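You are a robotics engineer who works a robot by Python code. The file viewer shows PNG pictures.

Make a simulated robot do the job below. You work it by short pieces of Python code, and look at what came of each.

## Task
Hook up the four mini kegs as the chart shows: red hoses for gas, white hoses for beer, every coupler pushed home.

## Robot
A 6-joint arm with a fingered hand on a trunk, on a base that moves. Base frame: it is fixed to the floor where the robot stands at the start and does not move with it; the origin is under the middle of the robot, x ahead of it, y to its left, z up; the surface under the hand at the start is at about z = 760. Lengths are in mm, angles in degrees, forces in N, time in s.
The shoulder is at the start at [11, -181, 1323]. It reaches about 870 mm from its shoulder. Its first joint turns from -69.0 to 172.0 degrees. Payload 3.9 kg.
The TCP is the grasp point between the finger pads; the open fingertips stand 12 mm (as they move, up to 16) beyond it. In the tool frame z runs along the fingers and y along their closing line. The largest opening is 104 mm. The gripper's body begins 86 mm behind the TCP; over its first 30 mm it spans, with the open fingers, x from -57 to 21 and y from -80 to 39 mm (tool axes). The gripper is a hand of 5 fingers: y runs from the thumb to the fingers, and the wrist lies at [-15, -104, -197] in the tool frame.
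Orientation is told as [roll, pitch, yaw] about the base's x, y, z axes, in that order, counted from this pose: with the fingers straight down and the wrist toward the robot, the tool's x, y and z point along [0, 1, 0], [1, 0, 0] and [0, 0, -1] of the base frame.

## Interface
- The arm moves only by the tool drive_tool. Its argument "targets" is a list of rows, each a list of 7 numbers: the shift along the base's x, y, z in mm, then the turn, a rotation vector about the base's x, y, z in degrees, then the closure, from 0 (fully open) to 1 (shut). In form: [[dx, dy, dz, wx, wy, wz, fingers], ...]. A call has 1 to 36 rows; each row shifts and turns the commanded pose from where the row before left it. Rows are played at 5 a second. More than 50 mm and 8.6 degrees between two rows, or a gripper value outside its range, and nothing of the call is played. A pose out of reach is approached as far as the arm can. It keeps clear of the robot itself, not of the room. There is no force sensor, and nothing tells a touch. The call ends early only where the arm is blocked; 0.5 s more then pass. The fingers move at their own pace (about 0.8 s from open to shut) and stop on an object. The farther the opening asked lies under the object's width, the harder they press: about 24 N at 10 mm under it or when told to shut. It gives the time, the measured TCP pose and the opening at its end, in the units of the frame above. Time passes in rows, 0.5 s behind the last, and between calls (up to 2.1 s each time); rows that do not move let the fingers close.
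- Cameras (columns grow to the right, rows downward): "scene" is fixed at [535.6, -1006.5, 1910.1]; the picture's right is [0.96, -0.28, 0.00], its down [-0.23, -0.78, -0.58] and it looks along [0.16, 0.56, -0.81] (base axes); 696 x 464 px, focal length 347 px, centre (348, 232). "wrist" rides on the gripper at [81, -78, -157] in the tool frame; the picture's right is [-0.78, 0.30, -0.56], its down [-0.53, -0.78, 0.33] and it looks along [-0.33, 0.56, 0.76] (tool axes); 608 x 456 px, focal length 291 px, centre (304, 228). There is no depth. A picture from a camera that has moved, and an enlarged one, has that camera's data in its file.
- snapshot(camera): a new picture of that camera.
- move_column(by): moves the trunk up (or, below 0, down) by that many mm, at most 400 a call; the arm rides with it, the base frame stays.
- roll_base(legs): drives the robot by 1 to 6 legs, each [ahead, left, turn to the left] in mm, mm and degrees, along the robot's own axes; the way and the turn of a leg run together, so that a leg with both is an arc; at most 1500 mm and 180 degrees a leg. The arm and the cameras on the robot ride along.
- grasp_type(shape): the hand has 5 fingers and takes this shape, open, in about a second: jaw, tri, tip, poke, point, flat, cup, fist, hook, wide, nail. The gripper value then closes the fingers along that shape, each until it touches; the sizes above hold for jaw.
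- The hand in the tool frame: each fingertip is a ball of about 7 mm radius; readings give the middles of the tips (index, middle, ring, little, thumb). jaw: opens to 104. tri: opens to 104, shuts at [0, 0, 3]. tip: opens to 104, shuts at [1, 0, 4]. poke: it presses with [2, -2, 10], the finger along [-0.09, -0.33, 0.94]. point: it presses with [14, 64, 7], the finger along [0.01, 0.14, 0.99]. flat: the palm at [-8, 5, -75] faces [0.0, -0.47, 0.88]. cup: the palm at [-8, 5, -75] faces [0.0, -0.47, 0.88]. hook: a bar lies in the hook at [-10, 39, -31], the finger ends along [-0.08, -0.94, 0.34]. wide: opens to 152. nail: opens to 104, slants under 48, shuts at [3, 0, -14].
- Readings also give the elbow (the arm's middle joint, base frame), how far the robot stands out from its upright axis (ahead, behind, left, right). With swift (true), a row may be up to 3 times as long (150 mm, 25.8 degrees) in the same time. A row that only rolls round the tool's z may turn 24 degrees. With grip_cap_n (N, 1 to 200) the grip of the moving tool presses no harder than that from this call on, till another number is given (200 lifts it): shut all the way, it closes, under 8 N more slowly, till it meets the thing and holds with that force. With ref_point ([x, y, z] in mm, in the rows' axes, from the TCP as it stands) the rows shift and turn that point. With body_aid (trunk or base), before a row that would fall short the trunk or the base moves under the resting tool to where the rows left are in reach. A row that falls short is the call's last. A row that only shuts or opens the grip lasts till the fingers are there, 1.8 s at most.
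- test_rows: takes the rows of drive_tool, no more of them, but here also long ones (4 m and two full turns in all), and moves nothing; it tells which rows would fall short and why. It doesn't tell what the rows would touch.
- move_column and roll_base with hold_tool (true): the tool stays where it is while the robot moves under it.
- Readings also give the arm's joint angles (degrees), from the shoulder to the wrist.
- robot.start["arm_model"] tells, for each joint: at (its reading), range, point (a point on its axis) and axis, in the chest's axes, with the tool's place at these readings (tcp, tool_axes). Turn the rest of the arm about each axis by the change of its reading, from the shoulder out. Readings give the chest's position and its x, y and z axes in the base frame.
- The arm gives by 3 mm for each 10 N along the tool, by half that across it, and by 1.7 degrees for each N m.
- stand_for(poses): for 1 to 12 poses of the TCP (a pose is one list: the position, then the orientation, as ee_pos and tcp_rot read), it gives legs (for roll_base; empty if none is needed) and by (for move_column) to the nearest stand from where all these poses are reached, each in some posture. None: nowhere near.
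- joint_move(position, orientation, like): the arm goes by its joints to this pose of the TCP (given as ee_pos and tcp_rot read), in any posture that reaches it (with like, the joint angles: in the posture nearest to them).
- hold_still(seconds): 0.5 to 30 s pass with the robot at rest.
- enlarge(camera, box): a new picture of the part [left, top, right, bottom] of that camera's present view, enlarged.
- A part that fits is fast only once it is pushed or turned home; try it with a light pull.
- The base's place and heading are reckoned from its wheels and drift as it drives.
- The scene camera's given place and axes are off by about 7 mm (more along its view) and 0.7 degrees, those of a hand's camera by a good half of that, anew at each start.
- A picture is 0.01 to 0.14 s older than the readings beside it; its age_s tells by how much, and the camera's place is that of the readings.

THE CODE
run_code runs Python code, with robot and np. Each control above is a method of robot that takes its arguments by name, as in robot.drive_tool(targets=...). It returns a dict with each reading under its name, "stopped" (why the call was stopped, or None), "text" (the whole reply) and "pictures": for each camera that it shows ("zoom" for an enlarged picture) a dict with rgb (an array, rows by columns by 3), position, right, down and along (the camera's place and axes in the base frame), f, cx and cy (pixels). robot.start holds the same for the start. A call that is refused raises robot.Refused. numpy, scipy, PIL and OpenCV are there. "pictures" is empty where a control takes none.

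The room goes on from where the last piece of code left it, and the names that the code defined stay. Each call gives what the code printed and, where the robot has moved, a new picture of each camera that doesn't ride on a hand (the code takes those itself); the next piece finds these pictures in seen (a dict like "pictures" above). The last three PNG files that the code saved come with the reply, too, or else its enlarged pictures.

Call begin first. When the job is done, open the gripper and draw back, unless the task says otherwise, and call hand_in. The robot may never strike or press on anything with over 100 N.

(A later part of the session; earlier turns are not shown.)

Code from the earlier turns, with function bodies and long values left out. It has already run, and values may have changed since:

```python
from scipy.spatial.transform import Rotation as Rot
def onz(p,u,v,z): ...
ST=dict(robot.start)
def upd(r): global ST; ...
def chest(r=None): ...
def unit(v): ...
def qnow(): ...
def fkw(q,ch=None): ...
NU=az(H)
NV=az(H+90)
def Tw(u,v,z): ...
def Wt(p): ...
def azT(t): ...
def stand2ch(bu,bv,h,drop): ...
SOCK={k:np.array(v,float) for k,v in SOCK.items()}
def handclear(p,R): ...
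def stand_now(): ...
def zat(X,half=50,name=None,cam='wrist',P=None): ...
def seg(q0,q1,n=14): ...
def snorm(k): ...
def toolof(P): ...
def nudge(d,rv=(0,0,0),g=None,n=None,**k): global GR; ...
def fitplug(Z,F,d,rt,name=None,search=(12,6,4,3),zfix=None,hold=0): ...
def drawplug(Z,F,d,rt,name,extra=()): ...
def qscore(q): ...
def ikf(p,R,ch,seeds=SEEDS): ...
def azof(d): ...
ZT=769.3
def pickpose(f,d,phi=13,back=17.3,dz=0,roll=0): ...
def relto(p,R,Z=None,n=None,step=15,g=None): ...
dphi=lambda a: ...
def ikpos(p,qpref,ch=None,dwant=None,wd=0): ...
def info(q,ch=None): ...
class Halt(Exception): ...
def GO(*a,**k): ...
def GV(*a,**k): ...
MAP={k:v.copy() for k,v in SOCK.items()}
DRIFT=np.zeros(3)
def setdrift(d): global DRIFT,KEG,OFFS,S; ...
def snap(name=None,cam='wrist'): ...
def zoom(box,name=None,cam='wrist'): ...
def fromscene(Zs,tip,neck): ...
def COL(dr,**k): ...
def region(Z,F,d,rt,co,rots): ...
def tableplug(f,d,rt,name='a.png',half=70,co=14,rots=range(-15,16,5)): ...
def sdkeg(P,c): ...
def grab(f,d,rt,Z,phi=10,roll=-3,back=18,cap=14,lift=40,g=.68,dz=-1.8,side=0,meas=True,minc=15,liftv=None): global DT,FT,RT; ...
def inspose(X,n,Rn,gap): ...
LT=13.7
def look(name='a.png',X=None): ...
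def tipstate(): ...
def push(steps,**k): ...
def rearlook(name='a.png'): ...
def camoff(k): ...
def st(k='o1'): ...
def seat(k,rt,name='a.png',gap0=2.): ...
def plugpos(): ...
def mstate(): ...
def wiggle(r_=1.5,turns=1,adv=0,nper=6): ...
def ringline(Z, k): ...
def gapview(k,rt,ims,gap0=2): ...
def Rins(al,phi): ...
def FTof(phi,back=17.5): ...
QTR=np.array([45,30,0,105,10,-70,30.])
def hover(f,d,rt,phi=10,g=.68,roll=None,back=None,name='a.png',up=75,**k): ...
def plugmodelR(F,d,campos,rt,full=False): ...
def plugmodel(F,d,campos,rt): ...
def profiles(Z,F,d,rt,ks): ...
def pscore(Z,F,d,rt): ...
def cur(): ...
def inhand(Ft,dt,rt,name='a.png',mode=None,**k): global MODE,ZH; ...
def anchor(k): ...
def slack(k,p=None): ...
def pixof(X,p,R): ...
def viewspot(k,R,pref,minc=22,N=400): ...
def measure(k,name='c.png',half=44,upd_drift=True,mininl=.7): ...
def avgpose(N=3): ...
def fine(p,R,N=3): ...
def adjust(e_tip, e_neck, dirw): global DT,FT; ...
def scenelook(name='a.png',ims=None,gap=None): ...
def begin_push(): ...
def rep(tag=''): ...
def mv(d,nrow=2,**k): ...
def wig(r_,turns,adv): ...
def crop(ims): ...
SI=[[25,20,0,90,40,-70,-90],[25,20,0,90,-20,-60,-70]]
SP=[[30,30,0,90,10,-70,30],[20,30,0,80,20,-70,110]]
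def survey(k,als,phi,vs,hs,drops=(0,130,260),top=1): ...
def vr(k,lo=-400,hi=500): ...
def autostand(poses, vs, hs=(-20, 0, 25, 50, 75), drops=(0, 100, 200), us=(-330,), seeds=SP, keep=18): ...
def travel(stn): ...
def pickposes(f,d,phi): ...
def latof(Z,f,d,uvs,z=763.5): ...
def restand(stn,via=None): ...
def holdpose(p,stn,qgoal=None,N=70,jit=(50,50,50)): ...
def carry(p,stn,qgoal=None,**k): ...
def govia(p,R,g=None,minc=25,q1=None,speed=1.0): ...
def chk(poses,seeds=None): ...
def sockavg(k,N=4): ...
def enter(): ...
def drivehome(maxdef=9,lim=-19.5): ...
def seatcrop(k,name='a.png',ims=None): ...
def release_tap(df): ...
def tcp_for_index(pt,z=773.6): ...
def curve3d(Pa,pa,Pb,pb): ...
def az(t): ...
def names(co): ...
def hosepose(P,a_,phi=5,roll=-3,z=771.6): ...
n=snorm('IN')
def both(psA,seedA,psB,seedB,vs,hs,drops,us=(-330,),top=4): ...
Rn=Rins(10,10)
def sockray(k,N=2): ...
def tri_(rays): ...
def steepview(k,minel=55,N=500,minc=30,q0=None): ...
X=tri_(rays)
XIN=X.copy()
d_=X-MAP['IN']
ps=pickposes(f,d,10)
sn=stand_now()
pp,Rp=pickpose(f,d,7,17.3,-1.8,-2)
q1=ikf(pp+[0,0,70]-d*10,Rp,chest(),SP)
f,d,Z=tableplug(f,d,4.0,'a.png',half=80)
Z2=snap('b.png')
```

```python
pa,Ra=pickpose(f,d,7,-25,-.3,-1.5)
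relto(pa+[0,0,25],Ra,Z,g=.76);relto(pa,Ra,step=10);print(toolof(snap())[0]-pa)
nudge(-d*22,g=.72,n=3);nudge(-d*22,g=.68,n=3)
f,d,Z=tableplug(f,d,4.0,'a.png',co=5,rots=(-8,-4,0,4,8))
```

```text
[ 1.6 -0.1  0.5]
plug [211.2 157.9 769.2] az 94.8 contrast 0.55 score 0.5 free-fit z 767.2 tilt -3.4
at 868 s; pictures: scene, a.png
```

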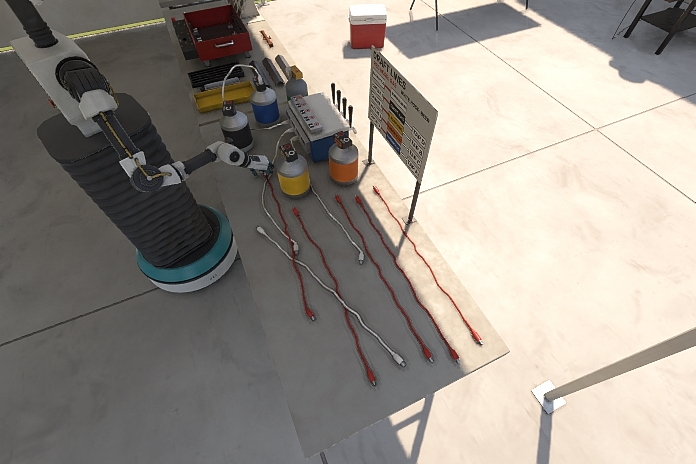

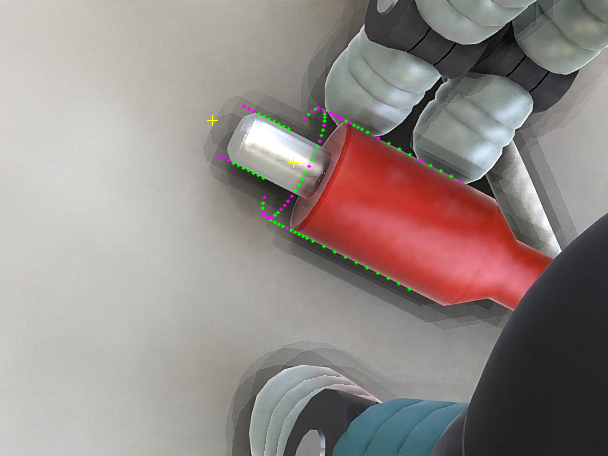

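```python
f,d,Z=tableplug(f-d*4.5,d,4.0,'a.png',co=2,rots=(0,))
pp,Rp=pickpose(f,d,7,20,-1.5,-1.5);print(Wt(pp)-Wt(toolof(Z)[0]))
relto(pp,Rp,Z,step=6)
f,d,Z=tableplug(f,d,4.0,'b.png',co=6,rots=(-4,0,4));print(Rp.T@(f-toolof(Z)[0]))
```

```text
plug [211.6 153.4 769.2] az 94.7 contrast 0.77 score 0.61 free-fit z 768.5 tilt -1.9
[ 9.  -8.3 -1.3]
plug [221.4 152.8 769.3] az 92.9 contrast 0.78 score 0.66 free-fit z 768.9 tilt -1.5
[16.9  8.8  5.9]
at 870 s; pictures: scene, a.png, b.png
```

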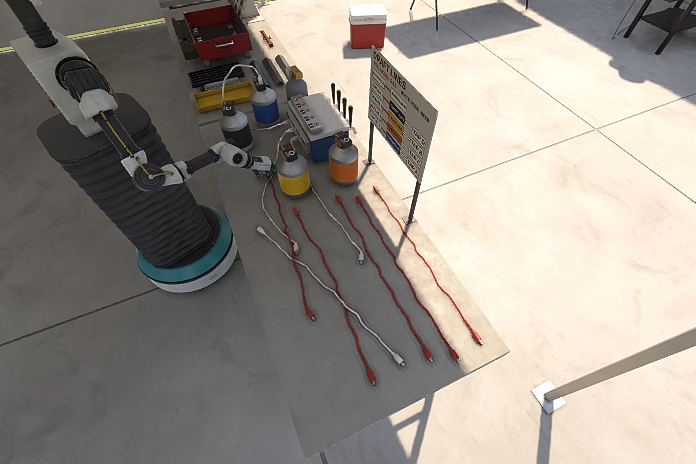

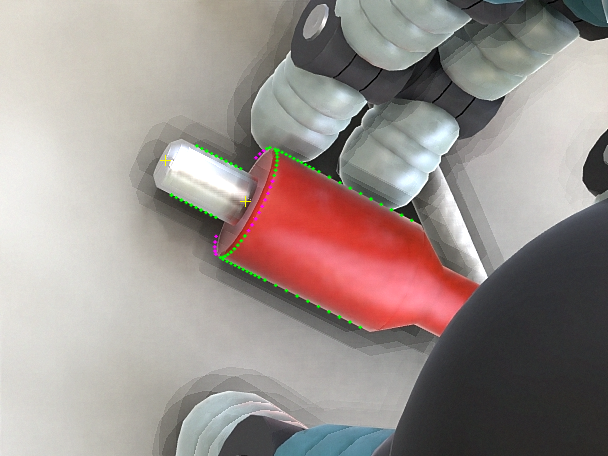

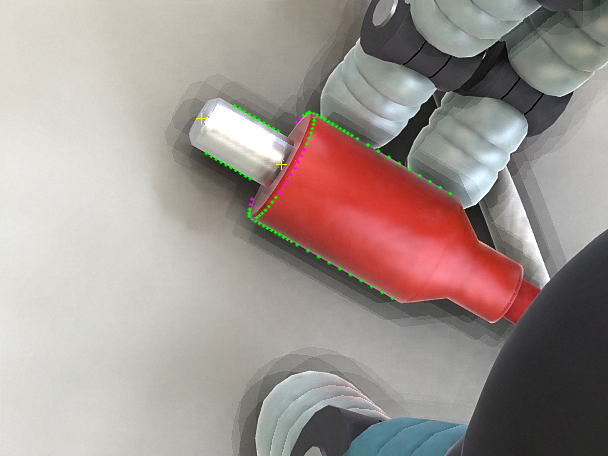

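```python
nudge(-d*3.5+[0,0,-1],n=2)
nudge(Rp[:,1]*[1,1,0]*5,g=.8,grip_cap_n=14,n=2);nudge([0,0,0],g=1.);print(ST['finger_gap'],ST['fingertips'])
nudge([0,0,35],n=3);print(ST['finger_gap'])
RT=4.0;FT,DT=inhand(np.array([0,0,3.5])+19*dphi(7),dphi(7),RT,'a.png')
Z2=snap('b.png')
pI,RI=inspose(XIN,n,Rn,70);qg=ikf(pI,RI,chest(),SI)
qm=ikpos(Tw(300,230,1030),np.array([25,25,0,95,45,-50,-70.]));print(info(qm))
for a_,b_ in ((qnow(),qm),(qm,qg)):
    for q in seg(a_,b_,4): print('   ',info(q))
```

```text
17.1 [[8.8, 13.4, 3.9], [-9.5, 15.5, 2.6], [-24.9, -5.7, -64.3], [-36.2, -5.7, -70.2], [-0.1, -11.2, 2.4]]
16.7
inhand F [18.   0.1  8. ] phi 10.2 yaw -5.5 score 0.65 axis@pinch [-0.   1.9  4.8] back 18.4 tips y -0.1 gap 16.7 | alt [(0.65, -0.1, 0.1), (0.65, -0.1, 0.1), (0.65, -1.0, 5.2)]
q[5, 47, 0, 119, 44, -53, -69] T[300, 230, 1030] det -0.39 d[-36, -22, -91] z[86, -12, -50] cl(113, 'kegs', 5)
    q[-6, 43, 0, 105, 34, -50, 4] T[242, 156, 855] det -0.56 d[-49, 82, -30] z[16, -4, -99] cl(53, 'kegl', 6)
    q[-3, 44, 0, 110, 37, -51, -21] T[266, 178, 907] det -0.50 d[-64, 52, -56] z[39, -16, -91] cl(99, 'kegl', 11)
    q[1, 45, 0, 114, 40, -52, -45] T[286, 202, 966] det -0.45 d[-60, 15, -79] z[64, -19, -74] cl(116, 'kegs', 5)
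    q[5, 47, 0, 119, 44, -53, -69] T[300, 230, 1030] det -0.39 d[-36, -22, -91] z[86, -12, -50] cl(113, 'kegs', 5)
    q[14, 40, 0, 106, 51, -51, -85] T[355, 236, 1023] det -0.61 d[-29, -19, -94] z[89, -6, -45] cl(139, 'kegs', 5)
    q[23, 33, 0, 94, 59, -48, -101] T[404, 262, 1021] det -0.80 d[-21, -13, -97] z[92, 3, -38] cl(105, 'man', 8)
    q[33, 27, 0, 81, 67, -46, -117] T[447, 307, 1029] det -0.91 d[-11, -7, -99] z[95, 11, -29] cl(83, 'man', 8)
    q[42, 20, 0, 68, 75, -44, -133] T[481, 370, 1049] det -0.89 d[0, 0, -100] z[97, 19, -18] cl(77, 'bottle', 9)
at 874 s; pictures: scene, a.png, b.png
```

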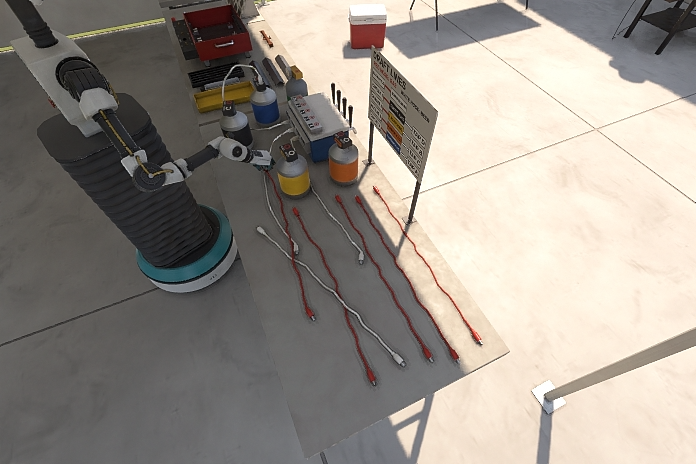

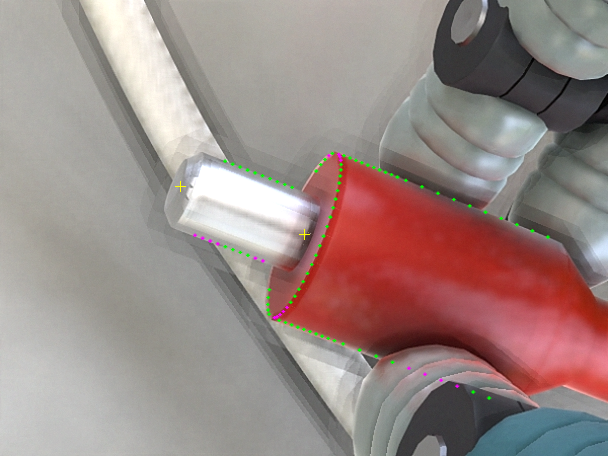

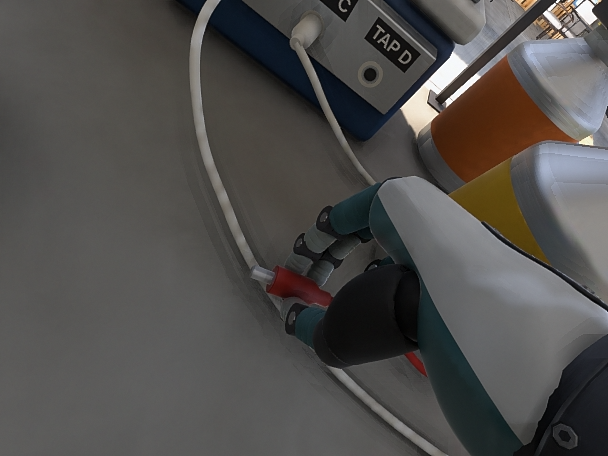

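```python
GV(*fkw(qm),q1=qm,speed=.9)
if ST['finger_gap']>9:
    pI,RI=inspose(XIN,n,Rn,45);GV(pI,RI,speed=.9)
    FT,DT=inhand(FT,DT,RT,'a.png')
Z2=snap('b.png')
```

```text
t 879.1 pos [560.7, 311.7, 1029.4] rot [-59.7, 8.7, 94.9] gap 11.6 q [4.0, 47.1, 0.0, 120.3, 42.9, -52.7, -68.1] base [-89.5, 391.6, 27.7] stop None
t 882.5 pos [722.1, 478.1, 1022.6] rot [-79.9, -5.6, 108.3] gap 0.0 q [41.5, 19.8, 0.0, 65.7, 77.9, -42.3, -137.6] base [-89.5, 391.6, 27.7] stop None
inhand F [14.8 -1.4  4.9] phi 13.1 yaw 4.4 score 0.31 axis@pinch [ 0.6 -2.6  1.6] back 14.6 tips y -0.3 gap 0.0 | alt [(0.31, -0.4, 0.5), (0.3, 0.7, 0.4), (0.29, 0.8, 0.9)]
at 883 s; pictures: scene, a.png, b.png
```

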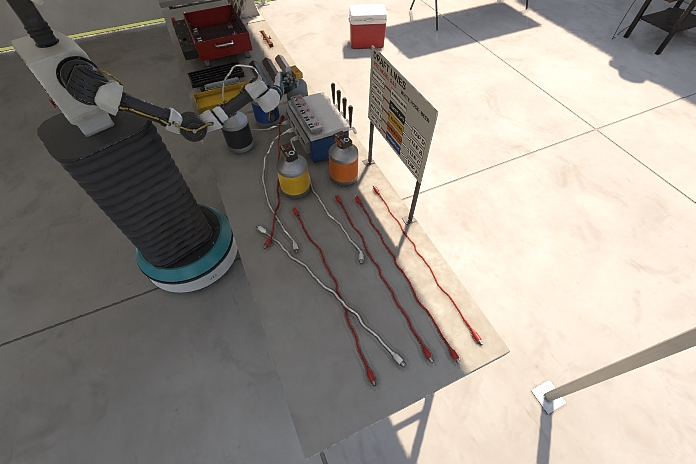

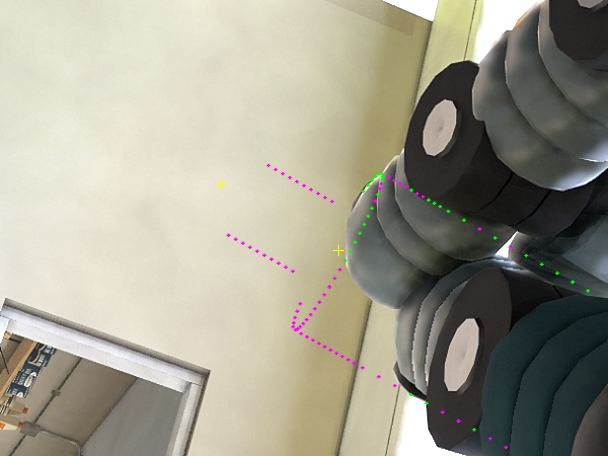

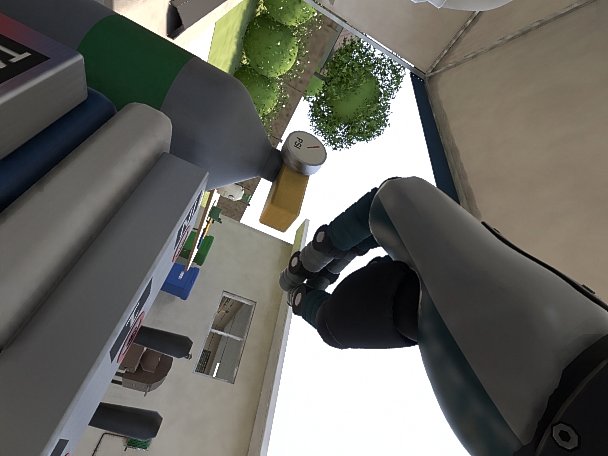

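```python
FT,DT=FTof(2,20),dphi(2)
nudge([0,0,50]-NU*60,g=.72,n=3)
q1=ikpos(Tw(330,240,960),np.array([15,28,0,100,10,-60,40.]));print(info(q1))
GV(*fkw(q1),q1=q1)
Z=snap('a.png');Zs=zat(Tw(300,330,780),45,'b.png','scene');Zs2=zoom([240,185,360,305],'c.png','scene')
```

```text
q[14, 26, 0, 103, 10, -60, 40] T[330, 240, 960] det -0.79 d[8, 96, 26] z[33, 26, -91] cl(95, 'kegs', 32)
t 888.1 pos [587.8, 327.1, 961.1] rot [18.4, -17.1, -1.7] gap 28.4 q [13.6, 25.2, 0.0, 103.9, 9.4, -60.8, 40.1] base [-89.5, 391.6, 27.7] stop None
at 888 s; pictures: scene, a.png, b.png, c.png
```

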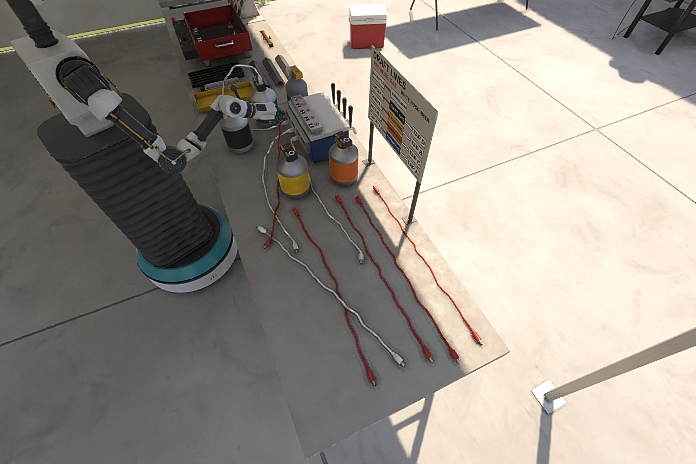

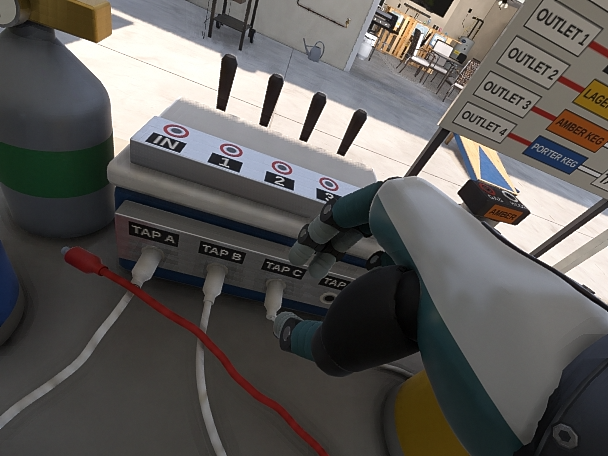

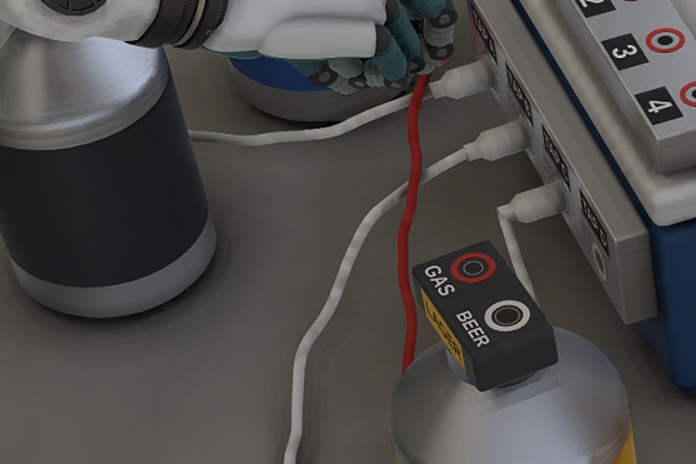

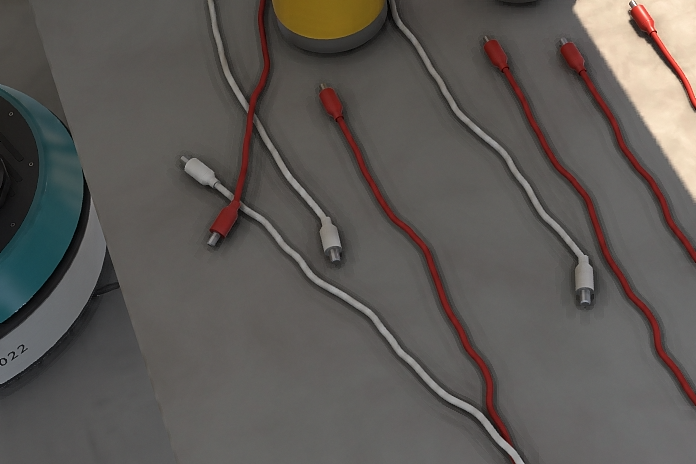

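```python
ff,dd_=fromscene(Zs2,(210,245),(238,201))
ps=pickposes(ff,dd_,178)
stn=autostand(ps+[(ps[0][0]-NV*270+NU*50,ps[0][1])],vs=(-100,0,100,200,300),hs=(-20,0,20),drops=(0,60),us=(-330,-400))
print(stn)
GV(*fkw(QTR),q1=QTR);Zs=zat(Tw(370,400,800),40,'a.png','scene')
```

```text
scene plug [ 100.3 -243.1  769.3] -136.2 58
hand [(31, 'table', 8), (134, 'kegl', 12), (345, 'kega', 12)]
present stand score -99
   (20.6, 21, (116, 'table', 15), (-330, 100, 20, 0), [[-17, 23, 94, -19, -67, 81], [-36, 45, 116, -5, -76, 96], [-8, 47, 52, 14, -33, 66]])
   (13.2, 13, (117, 'table', 15), (-400, 100, 20, 60), [[-6, 27, 95, -11, -75, 74], [-26, 57, 117, 8, -82, 95], [6, 50, 49, 20, -41, 55]])
   (10.5, 11, (117, 'table', 15), (-400, 0, 20, 60), [[1, 10, 94, -28, -80, 69], [-6, 21, 116, -17, -95, 68], [-2, 46, 71, 9, -55, 70]])
(-330, 100, 20, 0)
t 890.4 pos [659.0, 317.8, 1276.2] rot [17.5, -41.5, -1.8] gap 28.4 q [45.9, 29.0, 0.0, 104.6, 9.3, -70.6, 29.0] base [-89.5, 391.6, 27.7] stop None
at 890 s; pictures: scene, a.png
```

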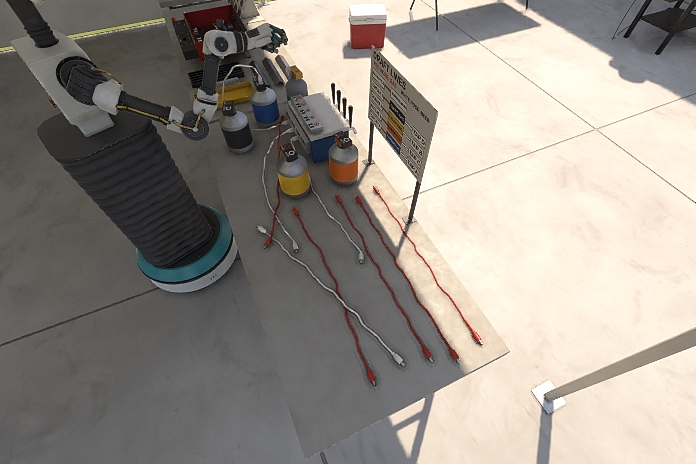

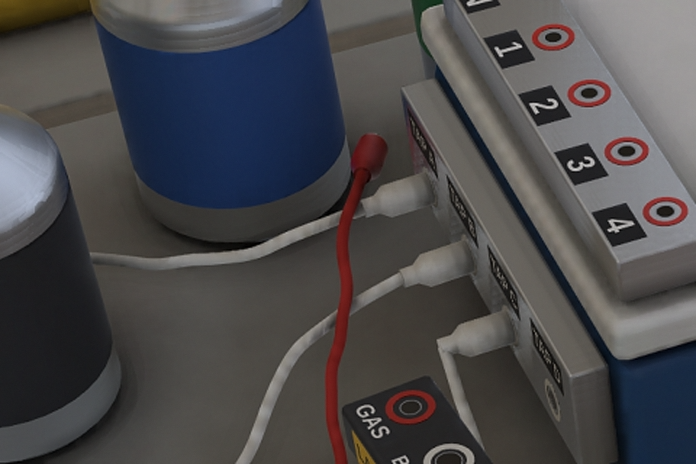

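```python
travel((-345,100,15,0))
ff,dd_,Z=hover(ff,dd_,4.0,phi=178,g=.72,roll=2)
Z2=snap('b.png')
```

```text
stand (-334, 400, 19.5, 0.0) None
t 892.4 pos [655.0, 317.7, 1336.8] rot [18.2, -42.5, -2.3] gap 28.4 q [45.9, 28.8, 0.0, 104.7, 9.0, -70.6, 29.1] base [-89.5, 391.6, 27.7] stop None
stand (-341, 100, 15.5, -1.0) None
t 900.1 pos [407.7, -214.0, 846.6] rot [-2.0, -2.1, -37.8] gap 28.4 q [-22.5, 33.2, 0.0, 110.5, -8.6, -76.7, 78.6] base [-54.1, 92.8, 23.6] stop None
plug [ 109.1 -253.8  769.4] az -140.4 contrast 0.8 score 0.63 free-fit z 770.0 tilt -6.0
at 900 s; pictures: scene, a.png, b.png
```

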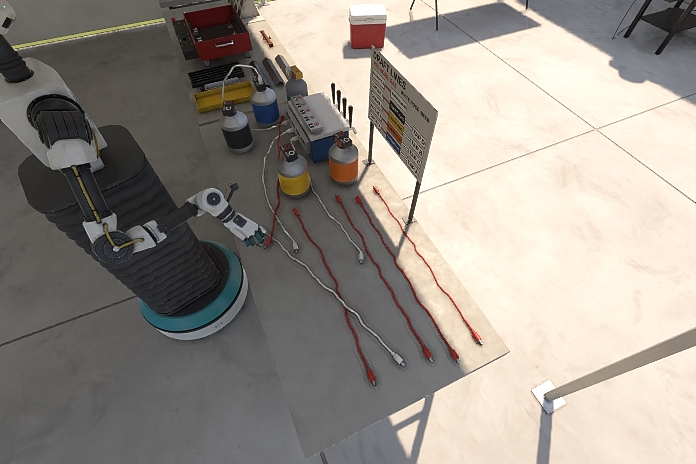

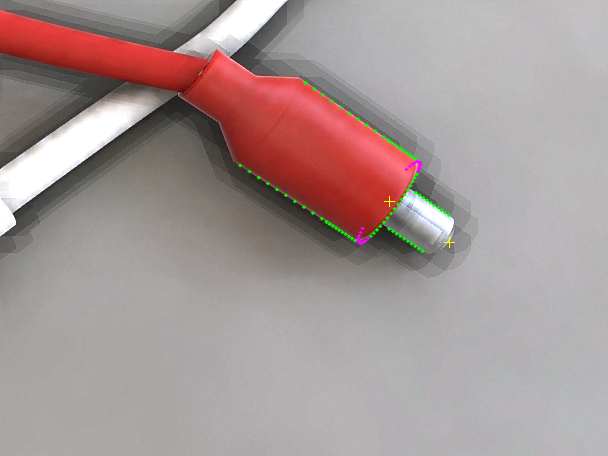

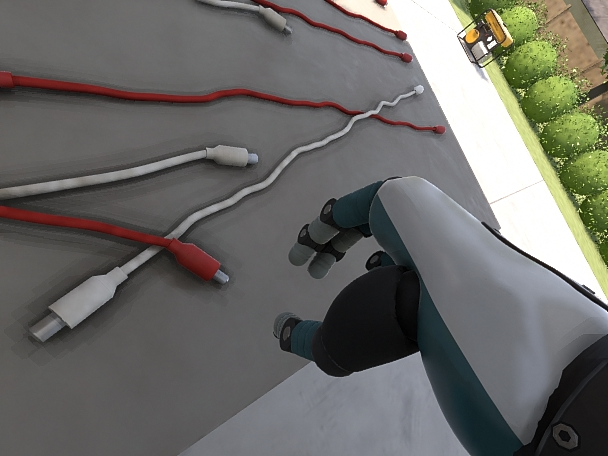

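```python
grab(ff,dd_,4.0,Z,phi=179,roll=3,back=14,cap=12,g=.72,dz=-2.5,lift=14,meas=False)
FT,DT=inhand(np.array([0,0,1.5])+13*dphi(179),dphi(179),4.0,'b.png')
nudge(azT(-88)*150,rv=(0,0,25),n=8);print(ST['finger_gap'],Wt(cur()[0]))
Zs=zat(Tw(320,240,800),45,'c.png','scene')
```

```text
err [ 0.6 -1.1  1.9]
gap 17.4 [[7.9, 14.4, 4.6], [-8.6, 14.8, 2.1]] [0.4, -11.3, 2.2]
gap 13.6
inhand F [-13.8   0.4   3.4] phi 176.6 yaw -2.2 score 0.68 axis@pinch [-0.1  0.9  2.6] back 13.8 tips y 0.6 gap 13.6 | alt [(0.67, -2.3, 0.6), (0.63, -2.9, 0.6), (0.63, -5.5, 4.1)]
13.7 [ 122.4 -395.1  783.8]
at 910 s; pictures: scene, a.png, b.png, c.png
```

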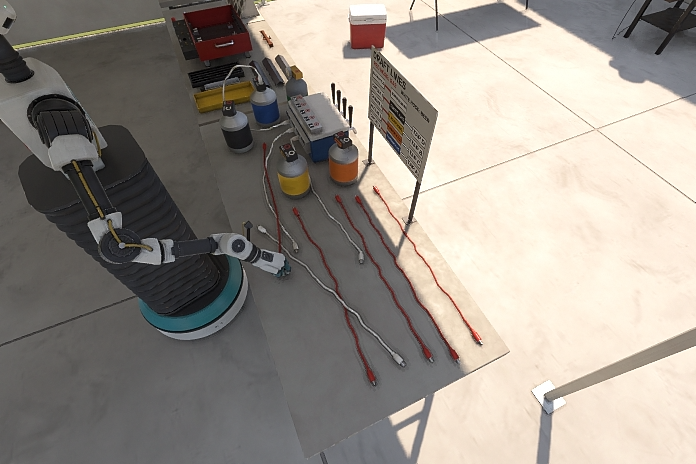

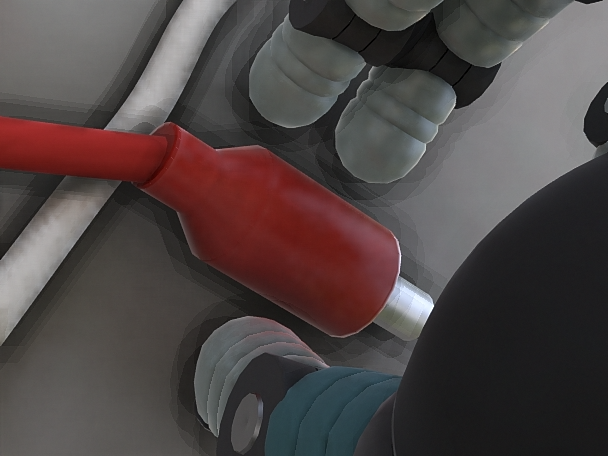

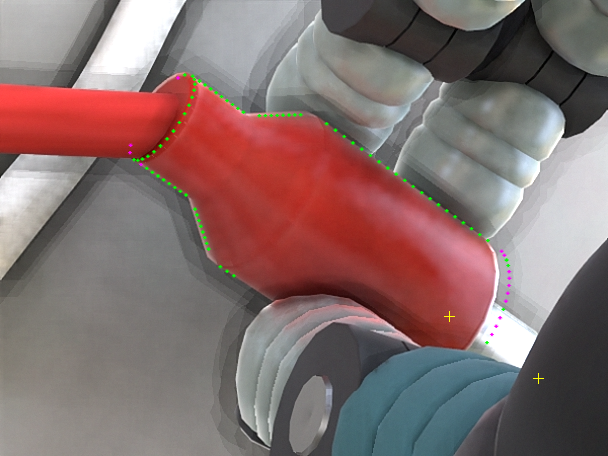

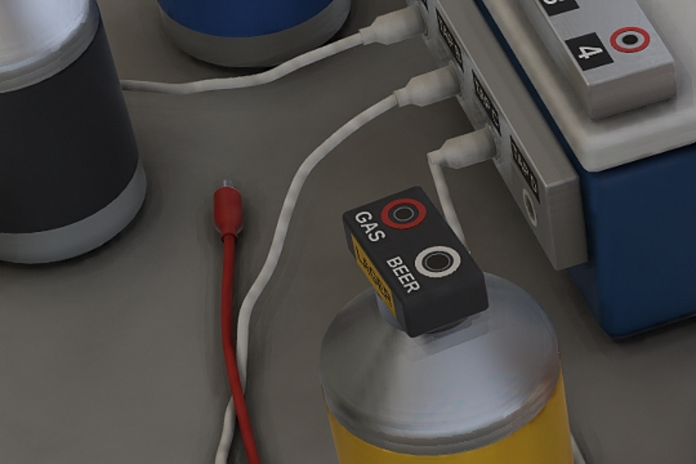

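```python
fromscene(Zs,(228,181),(229,236))
print([np.round(Wt(onz(Zs,*uv,765))[:2]).tolist() for uv in [(228,290),(233,360),(245,430)]])
for P_,a_ in (((248,250),73),((240,225),73),((230,200),73),((222,175),75),((214,150),78)):
    ps=[pickpose(Tw(*P_,ZT),azT(a_),2,s_,-2,-3) for s_ in (20,-25)];print(P_,[handclear(*p_)[:2] for p_ in ps])
    pI,RI=inspose(XIN,n,Rins(12,2),-LT) if False else (XIN-Rins(12,2)@FTof(2,20),Rins(12,2))
    o=both(ps,SP,[(pI,RI),(pI+[0,0,80],RI)],SI[:1],(350,400,450),(18,25,32),(50,130),top=1)
print(handclear(pI,RI))
```

```text
scene plug [266.5 340.8 769.3] 74.1 53
[[241.0, 259.0], [226.0, 198.0], [216.0, 137.0]]
(248, 250) [[(-8, 'kegs', 12), (31, 'table', 8)], [(-24, 'kegs', 12), (31, 'table', 8)]]
   (-17.3, (-330, 450, 32, 130), (-17.3, 16, (-16, 'kegs', 15)), (14.0, 14, (81, 'box', 17)), [-24, 56, 114, 8, -65, 84], [21, 51, 81, 113, -27, -150])
(240, 225) [[(13, 'kegs', 12), (31, 'table', 8)], [(-14, 'kegs', 12), (31, 'table', 8)]]
   (-7.3, (-330, 400, 32, 130), (-7.3, 23, (-1, 'kegs', 15)), (15.2, 15, (79, 'box', 17)), [-18, 46, 115, 4, -71, 76], [25, 43, 84, 93, -27, -138])
(230, 200) [[(30, 'kegs', 12), (31, 'table', 8)], [(-2, 'kegs', 12), (31, 'table', 8)]]
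   (8.7, (-330, 400, 32, 130), (8.7, 9, (31, 'kegs', 15)), (15.2, 15, (79, 'box', 17)), [-29, 59, 117, 6, -64, 90], [25, 43, 84, 93, -27, -138])
(222, 175) [[(31, 'table', 8), (50, 'kegs', 12)], [(20, 'kegs', 12), (31, 'table', 8)]]
   (23.4, (-330, 400, 25, 130), (23.4, 23, (47, 'kegs', 15)), (24.5, 24, (80, 'box', 17)), [-17, 46, 115, 7, -66, 67], [34, 30, 79, 85, -36, -141])
(214, 150) [[(31, 'table', 8), (43, 'kegl', 16)], [(31, 'table', 8), (40, 'kegs', 12)]]
   (22.1, (-330, 400, 18, 130), (26.2, 26, (68, 'kegs', 15)), (22.1, 22, (75, 'kegs', 12)), [-7, 37, 112, 9, -66, 48], [42, 19, 72, 80, -43, -146])
[(7, 'man', 8), (20, 'box', 7), (33, 'plC', 12)]
at 910 s; pictures: none, as the robot has not moved
```

```python
p,R=cur();pt=p+azT(-108)*180
R2=Rot.from_euler('z',12,degrees=True).as_matrix()@R
print(info(ikf(pt,R2,chest(),[qnow()])))
GO(pt,R2,step=18);print(ST['finger_gap'],Wt(cur()[0]))
Zs=zat(Tw(240,160,800),45,'c.png','scene')
```

```text
q[-15, 61, 0, 47, 104, -22, -36] T[67, -566, 784] det -0.16 d[-27, -96, -4] z[4, -3, -100] cl(44, 'table', 8)
t 913.3 pos [446.2, -508.8, 782.8] rot [-1.1, -3.0, -5.1] gap 13.7 q [-18.1, 61.4, 0.0, 49.9, 102.2, -19.7, -31.8] base [-54.1, 92.8, 23.6] stop None
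13.7 [  68.9 -566.9  782.8]
at 913 s; pictures: scene, c.png
```

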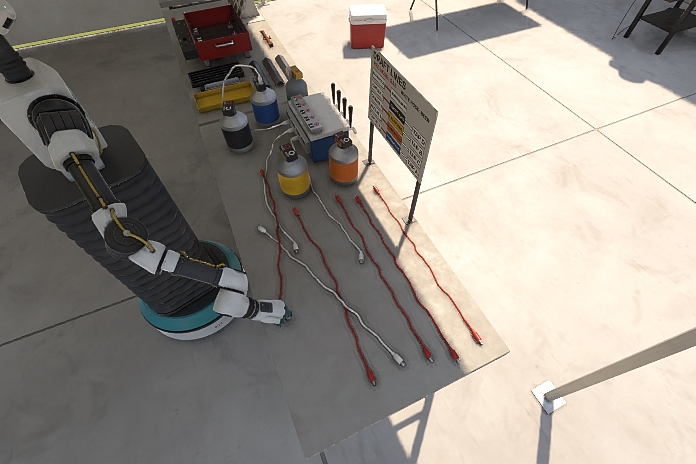

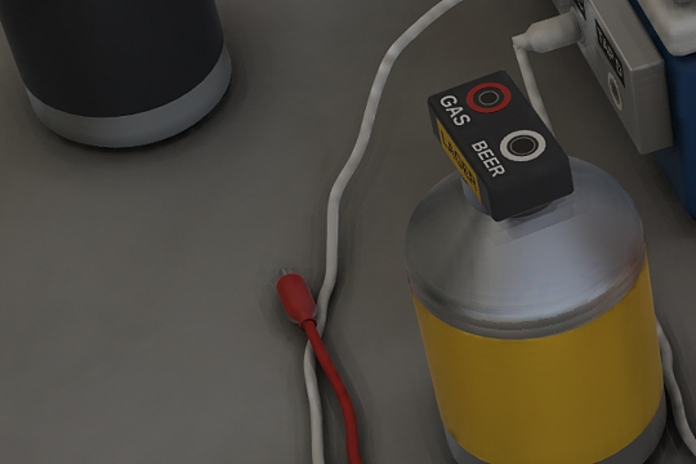

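```python
f,d=fromscene(Zs,(284,268),(309,324))
nudge([0,0,-11],n=2);nudge([0,0,0],g=.72);nudge([0,0,50]+NV*10,n=3)
q1=ikpos(Tw(130,-380,950),np.array([0,40,0,90,30,-50,20.]));print(info(q1));GV(*fkw(q1),q1=q1)
ps=[pickpose(f,d,2,s_,-2,-3) for s_ in (20,-25)];ps.append((ps[0][0]+[0,0,60],ps[0][1]))
Rn=Rins(10,2);pI=XIN-Rn@FTof(2,20)
o=both(ps,SP,[(pI,Rn),(pI+[0,0,80],Rn)],SI[:1],(370,400,430),(14,18,22),(50,80,110),top=3)
```

```text
scene plug [201.  169.5 769.3] 90.3 52
q[-21, 54, 0, 107, -3, -72, 13] T[130, -380, 950] det -0.38 d[22, -64, 73] z[-3, -79, -61] cl(191, 'table', 9)
t 919.9 pos [480.9, -314.9, 951.5] rot [-51.6, 13.0, 16.0] gap 29.6 q [-21.4, 53.9, 0.0, 108.6, -3.3, -72.7, 12.8] base [-54.1, 92.7, 23.6] stop None
   (18.7, (-330, 400, 18, 110), (19.2, 19, (81, 'kegs', 15)), (18.7, 19, (71, 'kegs', 12)), [-9, 36, 110, 15, -59, 35], [41, 18, 69, 81, -40, -149])
   (16.7, (-330, 370, 18, 110), (18.5, 18, (78, 'kegs', 15)), (16.7, 17, (72, 'kegs', 12)), [-6, 29, 111, 11, -63, 31], [42, 14, 68, 76, -39, -148])
   (16.4, (-330, 370, 22, 110), (16.4, 16, (85, 'kegs', 15)), (23.6, 24, (75, 'kegs', 12)), [-13, 37, 113, 12, -59, 42], [38, 20, 73, 77, -36, -144])
at 920 s; pictures: scene
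```

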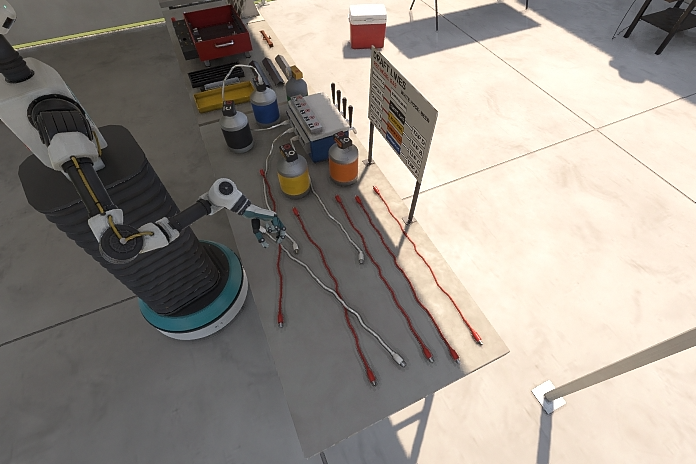

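```python
def survey_socket(k,Rn,gap=125,seeds=SI):
    # empty hand: one view in the insertion orientation and one steep view
    R=Rn;p=SOCK[k]+snorm(k)*(gap+LT)-R@FTof(2,20);q=ikf(p,R,chest(),seeds)
    q2=steepview(k,q0=q)
    if q2 is None: raise Halt('no steep view')
    GV(*fkw(q2),q1=q2,g=.76);measure(k,None,mininl=.6);rays=sockray(k)
    p=SOCK[k]+snorm(k)*(gap+LT)-R@FTof(2,20);GV(p,R,q1=ikf(p,R,chest(),seeds));rays+=sockray(k)
    X=tri_(rays);d_=X-MAP[k];print('vs map',d_);d_[2]=0;setdrift(d_);return X
travel((-330,390,19,100))
dr0=DRIFT.copy()
XIN=survey_socket('IN',Rn)
f=f+DRIFT-dr0
pp,Rp=pickpose(f,d,2,17.3,-1.8,-3);q1=ikf(pp+[0,0,55]+d*5,Rp,chest(),SP);print(info(q1))
GV(*fkw(q1),q1=q1,g=.76)
f,d,Z=tableplug(f,d,4.0,'a.png',half=80)
Z2=snap('b.png')
```

```text
t 924.1 pos [675.9, -44.2, 1335.3] rot [19.0, -42.1, -6.6] gap 29.6 q [44.8, 30.0, 0.0, 105.9, 10.1, -70.8, 30.3] base [-54.1, 92.8, 23.6] stop None
stand (-330, 395, 19.1, -1.0) None
stand (-330, 395, 19.1, 100.0) None
t 931.8 pos [755.5, 415.2, 1065.8] rot [-24.7, -5.6, 50.8] gap 27.3 q [73.3, 10.2, 0.0, 44.9, 7.6, -67.3, -38.8] base [-84.8, 386.5, 27.3] stop None
socket IN [727.8 485.2 945.2] vs map [ 2.8  4.8 -0.1] z-based [2.8 4.8 0. ] inl 1.0 elev 58
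t 935.3 pos [725.4, 484.1, 1105.3] rot [-88.2, 0.3, 108.4] gap 27.3 q [47.2, 18.2, 0.0, 79.8, 62.0, -47.0, -125.8] base [-84.8, 386.5, 27.3] stop None
tri [725.6 483.8 946.5] res [0.8, 0.7, 0.3, 0.2] ring3d [array([ 1.5,  0.3, -1. ]), array([ 1.1,  0.5, -3.3]), array([-1.9, -1.4,  1. ]), array([-1.2, -1.4,  1. ])]
vs map [-5.8  3.6  1.2]
q[-9, 41, 0, 117, 17, -65, 41] T[202, 161, 826] det -0.45 d[-3, -99, -10] z[5, 4, -100] cl(65, 'kegl', 6)
t 941.1 pos [472.8, 231.9, 827.3] rot [1.8, -3.1, 8.4] gap 27.3 q [-8.8, 39.3, 0.0, 118.1, 15.6, -67.5, 39.7] base [-84.8, 386.5, 27.3] stop None
plug [206.  166.1 769.3] az 92.6 contrast 0.5 score 0.68 free-fit z 768.9 tilt -3.7
at 941 s; pictures: scene, a.png, b.png
```

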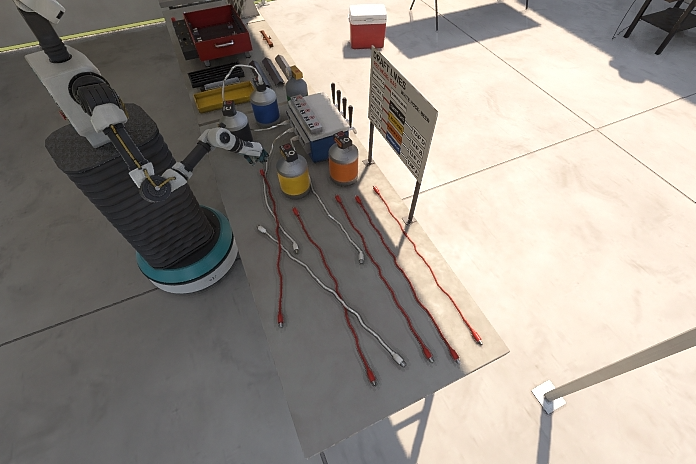

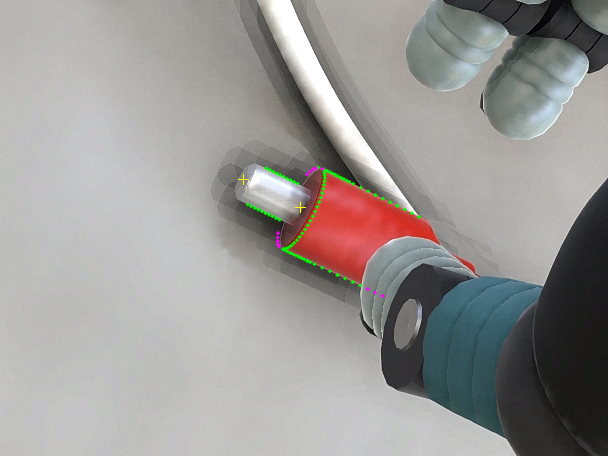

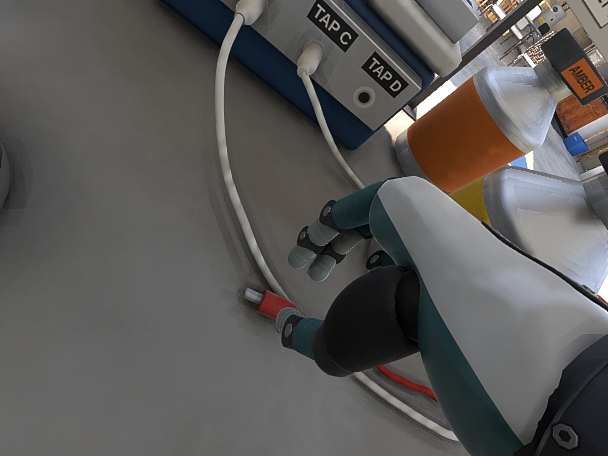

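```python
def wedgein(f,d,rt,Z,phi=1,s0=25,back=17,g0=.76,g1=.69,side=0,roll=-3):
    pa,Ra=pickpose(f,d,phi,-s0,-.8,roll);pa=pa+unit([Ra[0,1],Ra[1,1],0])*side
    relto(pa+[0,0,22],Ra,Z,g=g0);relto(pa,Ra,step=10);e=toolof(snap())[0]-pa;print('err',e)
    if e[2]>3: nudge([0,0,10]);raise Halt('held up')
    L=s0+back;nudge(-d*L/2,g=(g0+g1)/2,n=3);nudge(-d*L/2,g=g1,n=3)
def refit(f,d,rt,name='a.png',co=14):
    f,d=f.copy(),d.copy();Z=zat(f-d*10,70);best=None
    c,F,dd=region(Z,f,d,rt,co,range(-15,16,5))
    for s_ in (-6,-4,-2,0,2,4):
        F2,d2,q=fitplug(Z,F+dd*s_,dd,rt,search=(5,3,2.5),zfix=ZT)
        if best is None or q>best[2]: best=(F2,d2,q)
    F,dd,q=best;drawplug(Z,F,dd,rt,name);p,R=toolof(Z);print('plug',Wt(F),azof(dd),'score',round(q,2),'tool',R.T@(F-p))
    return F,unit([dd[0],dd[1],0]),Z
wedgein(f,d,4.0,Z,back=24)
f,d,Z=refit(f+NU*9-NV*9,d,4.0)
```

```text
err [0.2 1.1 0.9]
plug [216.6 153.8 769.3] 91.0 score 0.71 tool [11.1  8.4  5.5]
at 946 s; pictures: scene, a.png
```

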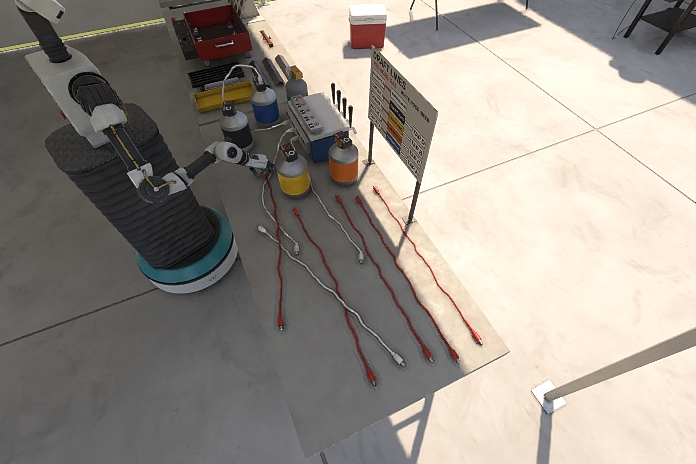

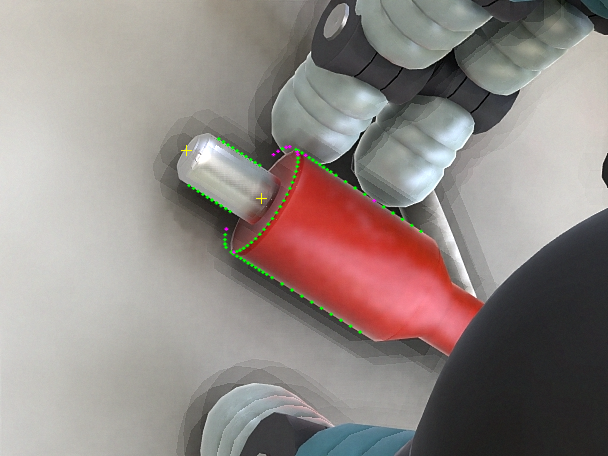

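```python
nudge(-d*7+[0,0,-1],n=2)
f,d,Z=refit(f-d*1,d,4.0,'a.png',co=5)
p,R=toolof(Z);e=R.T@(f-p)
nudge(d*(e[0]-17)+R[:,1]*[1,1,0]*4+[0,0,-2],g=.8,grip_cap_n=12,n=2);nudge([0,0,0],g=1.);print(ST['finger_gap'],ST['fingertips'],cur()[0][2])
nudge([0,0,35],n=3);print(ST['finger_gap'])
RT=4.0;FT,DT=inhand(np.array([0,0,2.5])+16*dphi(1),dphi(1),RT,'b.png')
```

```text
plug [217.7 151.1 769.2] 90.5 score 0.69 tool [11.8  8.2  5.2]
19.2 [[8.2, 16.2, 4.7], [-7.4, 19.3, 3.5], [-24.7, -6.6, -63.9], [-36.0, -5.4, -70.1], [0.1, -10.3, 1.2]] 772.3
15.6
inhand F [13.4  2.8  6.3] phi 0.7 yaw -2.0 score 0.7 axis@pinch [0.1 3.3 6.1] back 13.4 tips y 2.6 gap 15.6 | alt [(0.7, -0.6, 0.1), (0.69, -1.3, 0.2), (0.69, 0.6, 0.1)]
at 949 s; pictures: scene, a.png, b.png
```

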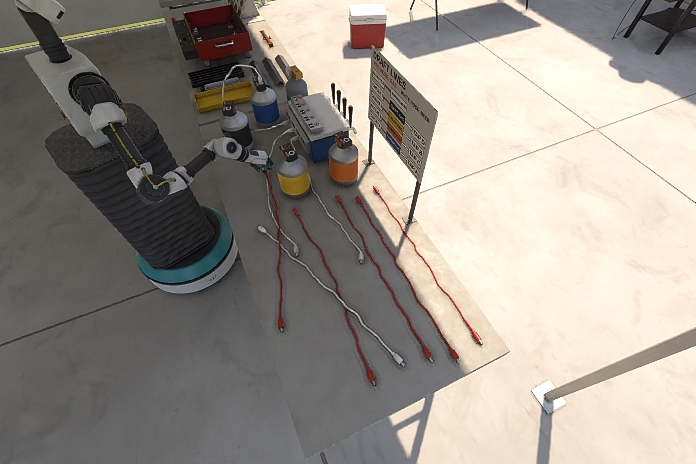

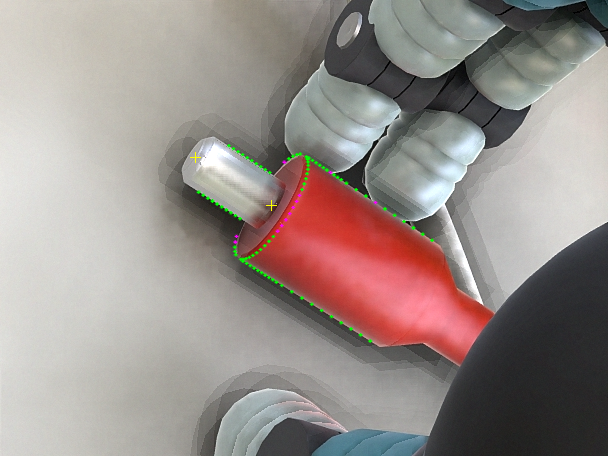

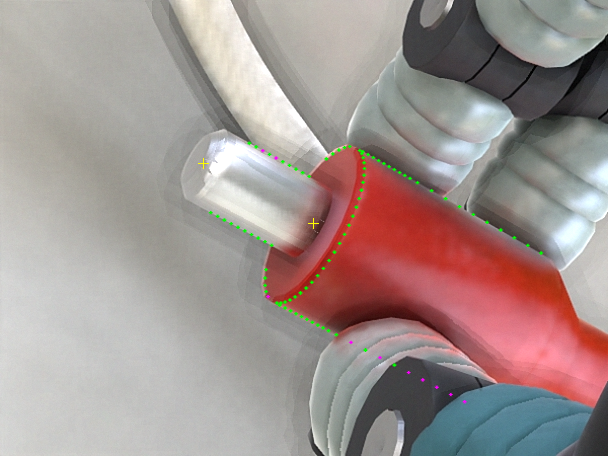

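```python
nudge([0,0,-15],n=2)
for i in range(3):
    FT,DT=inhand(FT,DT,RT,'b.png');print(ST['fingertips'][:2],ST['fingertips'][4])
    upd(robot.hold_still(seconds=6))
FT,DT=inhand(FT,DT,RT,'b.png')
Zs=zat(cur()[0],20,'a.png','scene')
```

```text
inhand F [14.   2.1  4.8] phi 1.1 yaw -1.6 score 0.75 axis@pinch [0.  2.5 4.6] back 14.0 tips y 2.6 gap 15.6 | alt [(0.69, -0.2, 1.5), (0.69, 0.3, 0.8), (0.69, 0.0, 2.1)]
[[9.2, 15.7, 4.7], [-9.3, 16.1, 3.9]] [0.2, -10.8, 1.9]
inhand F [14.5  1.5  4.8] phi 1.5 yaw -2.6 score 0.74 axis@pinch [0.1 2.1 4.4] back 14.4 tips y 0.7 gap 15.8 | alt [(0.74, -0.0, 0.0), (0.74, -0.0, 0.0), (0.69, -0.3, 1.6)]
[[9.7, 13.9, 3.7], [-8.2, 14.3, 2.7]] [1.7, -12.7, 2.4]
inhand F [14.8  1.3  4.6] phi 0.1 yaw -3.2 score 0.68 axis@pinch [0.1 2.2 4.5] back 14.7 tips y 0.7 gap 15.8 | alt [(0.68, 0.0, 0.0), (0.68, 0.1, 0.1), (0.66, 0.4, 3.6)]
[[9.7, 13.9, 3.7], [-8.2, 14.3, 2.7]] [1.7, -12.7, 2.4]
inhand F [14.5  1.5  4.8] phi 1.5 yaw -2.6 score 0.74 axis@pinch [0.1 2.1 4.4] back 14.4 tips y 0.7 gap 15.8 | alt [(0.74, -0.1, 0.0), (0.68, -0.3, 1.6), (0.67, -0.2, 1.5)]
at 968 s; pictures: scene, b.png, a.png
```

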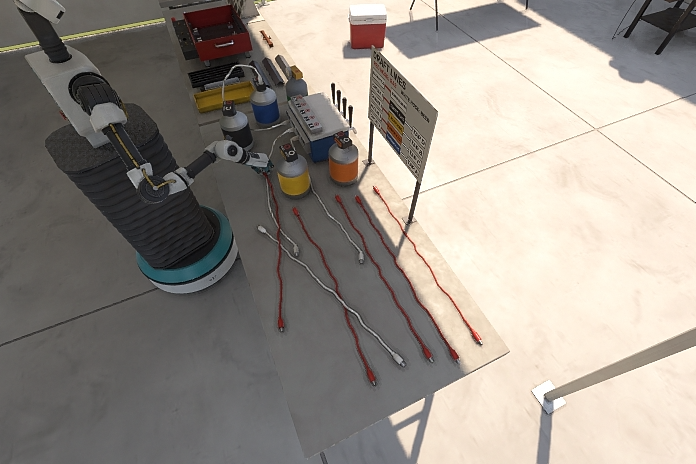

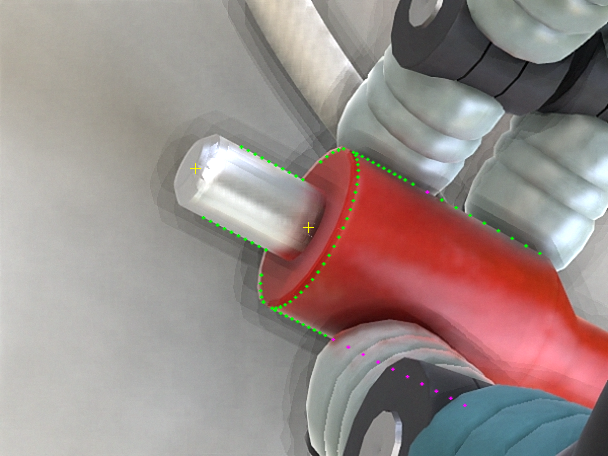

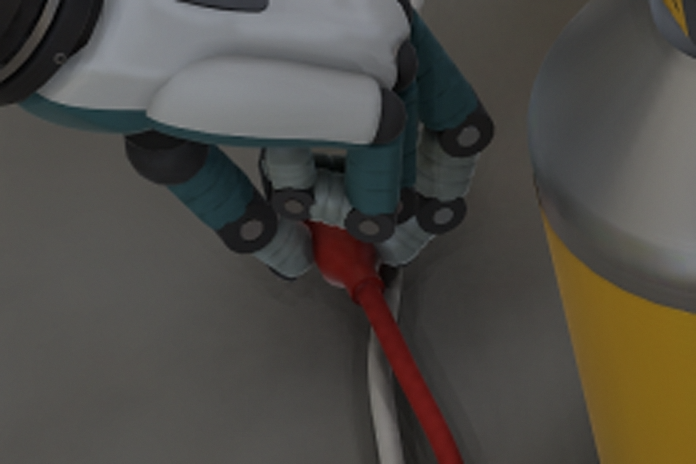

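```python
def track(name=None):
    global FT,DT
    if ST['finger_gap']<7: raise Halt('lost')
    F0,D0=FT.copy(),DT.copy();FT,DT=inhand(FT,DT,RT,name)
    ch_=np.degrees(np.arccos(min(1,DT@D0)))
    return ch_
qm=ikpos(Tw(300,230,1030),np.array([25,25,0,95,45,-50,-70.]));q0=qnow()
qs=seg(q0,qm,3)
for q in qs: print(info(q))
for i,q in enumerate(qs):
    GV(*fkw(q),q1=q,speed=.6)
    if track('abc'[i]+'.png')>7: break
```

```text
q[-4, 41, 0, 115, 22, -58, 2] T[245, 165, 857] det -0.46 d[-51, 79, -35] z[28, -20, -94] cl(70, 'kegl', 11)
q[2, 40, 0, 121, 25, -59, -33] T[278, 196, 936] det -0.42 d[-62, 34, -71] z[62, -31, -73] cl(109, 'kegl', 8)
q[9, 39, 0, 126, 27, -61, -68] T[301, 230, 1030] det -0.37 d[-38, -19, -91] z[90, -24, -36] cl(101, 'kegs', 5)
t 970.5 pos [517.6, 242.8, 856.5] rot [-19.0, -8.1, 41.2] gap 15.9 q [-4.1, 40.4, 0.0, 115.9, 20.9, -58.7, 1.4] base [-84.8, 386.5, 27.3] stop None
inhand F [14.7  2.1  4.9] phi 359.3 yaw -0.6 score 0.74 axis@pinch [0.  2.3 5.1] back 14.6 tips y 1.2 gap 15.9 | alt [(0.73, -0.0, 0.0), (0.73, 0.0, 0.0), (0.72, 0.1, 0.1)]
t 975.4 pos [543.6, 274.4, 936.3] rot [-43.4, -2.7, 69.1] gap 10.0 q [2.4, 40.1, 0.0, 121.4, 24.3, -60.1, -33.3] base [-84.8, 386.5, 27.3] stop None
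inhand F [15.   4.5 -1.4] phi 6.7 yaw -6.0 score 0.3 axis@pinch [ 1.4  5.9 -3. ] back 13.8 tips y 1.6 gap 10.0 | alt [(0.3, 8.5, 14.0), (0.3, 1.6, 2.8), (0.29, -0.4, 15.0)]
at 976 s; pictures: scene, a.png, b.png
```

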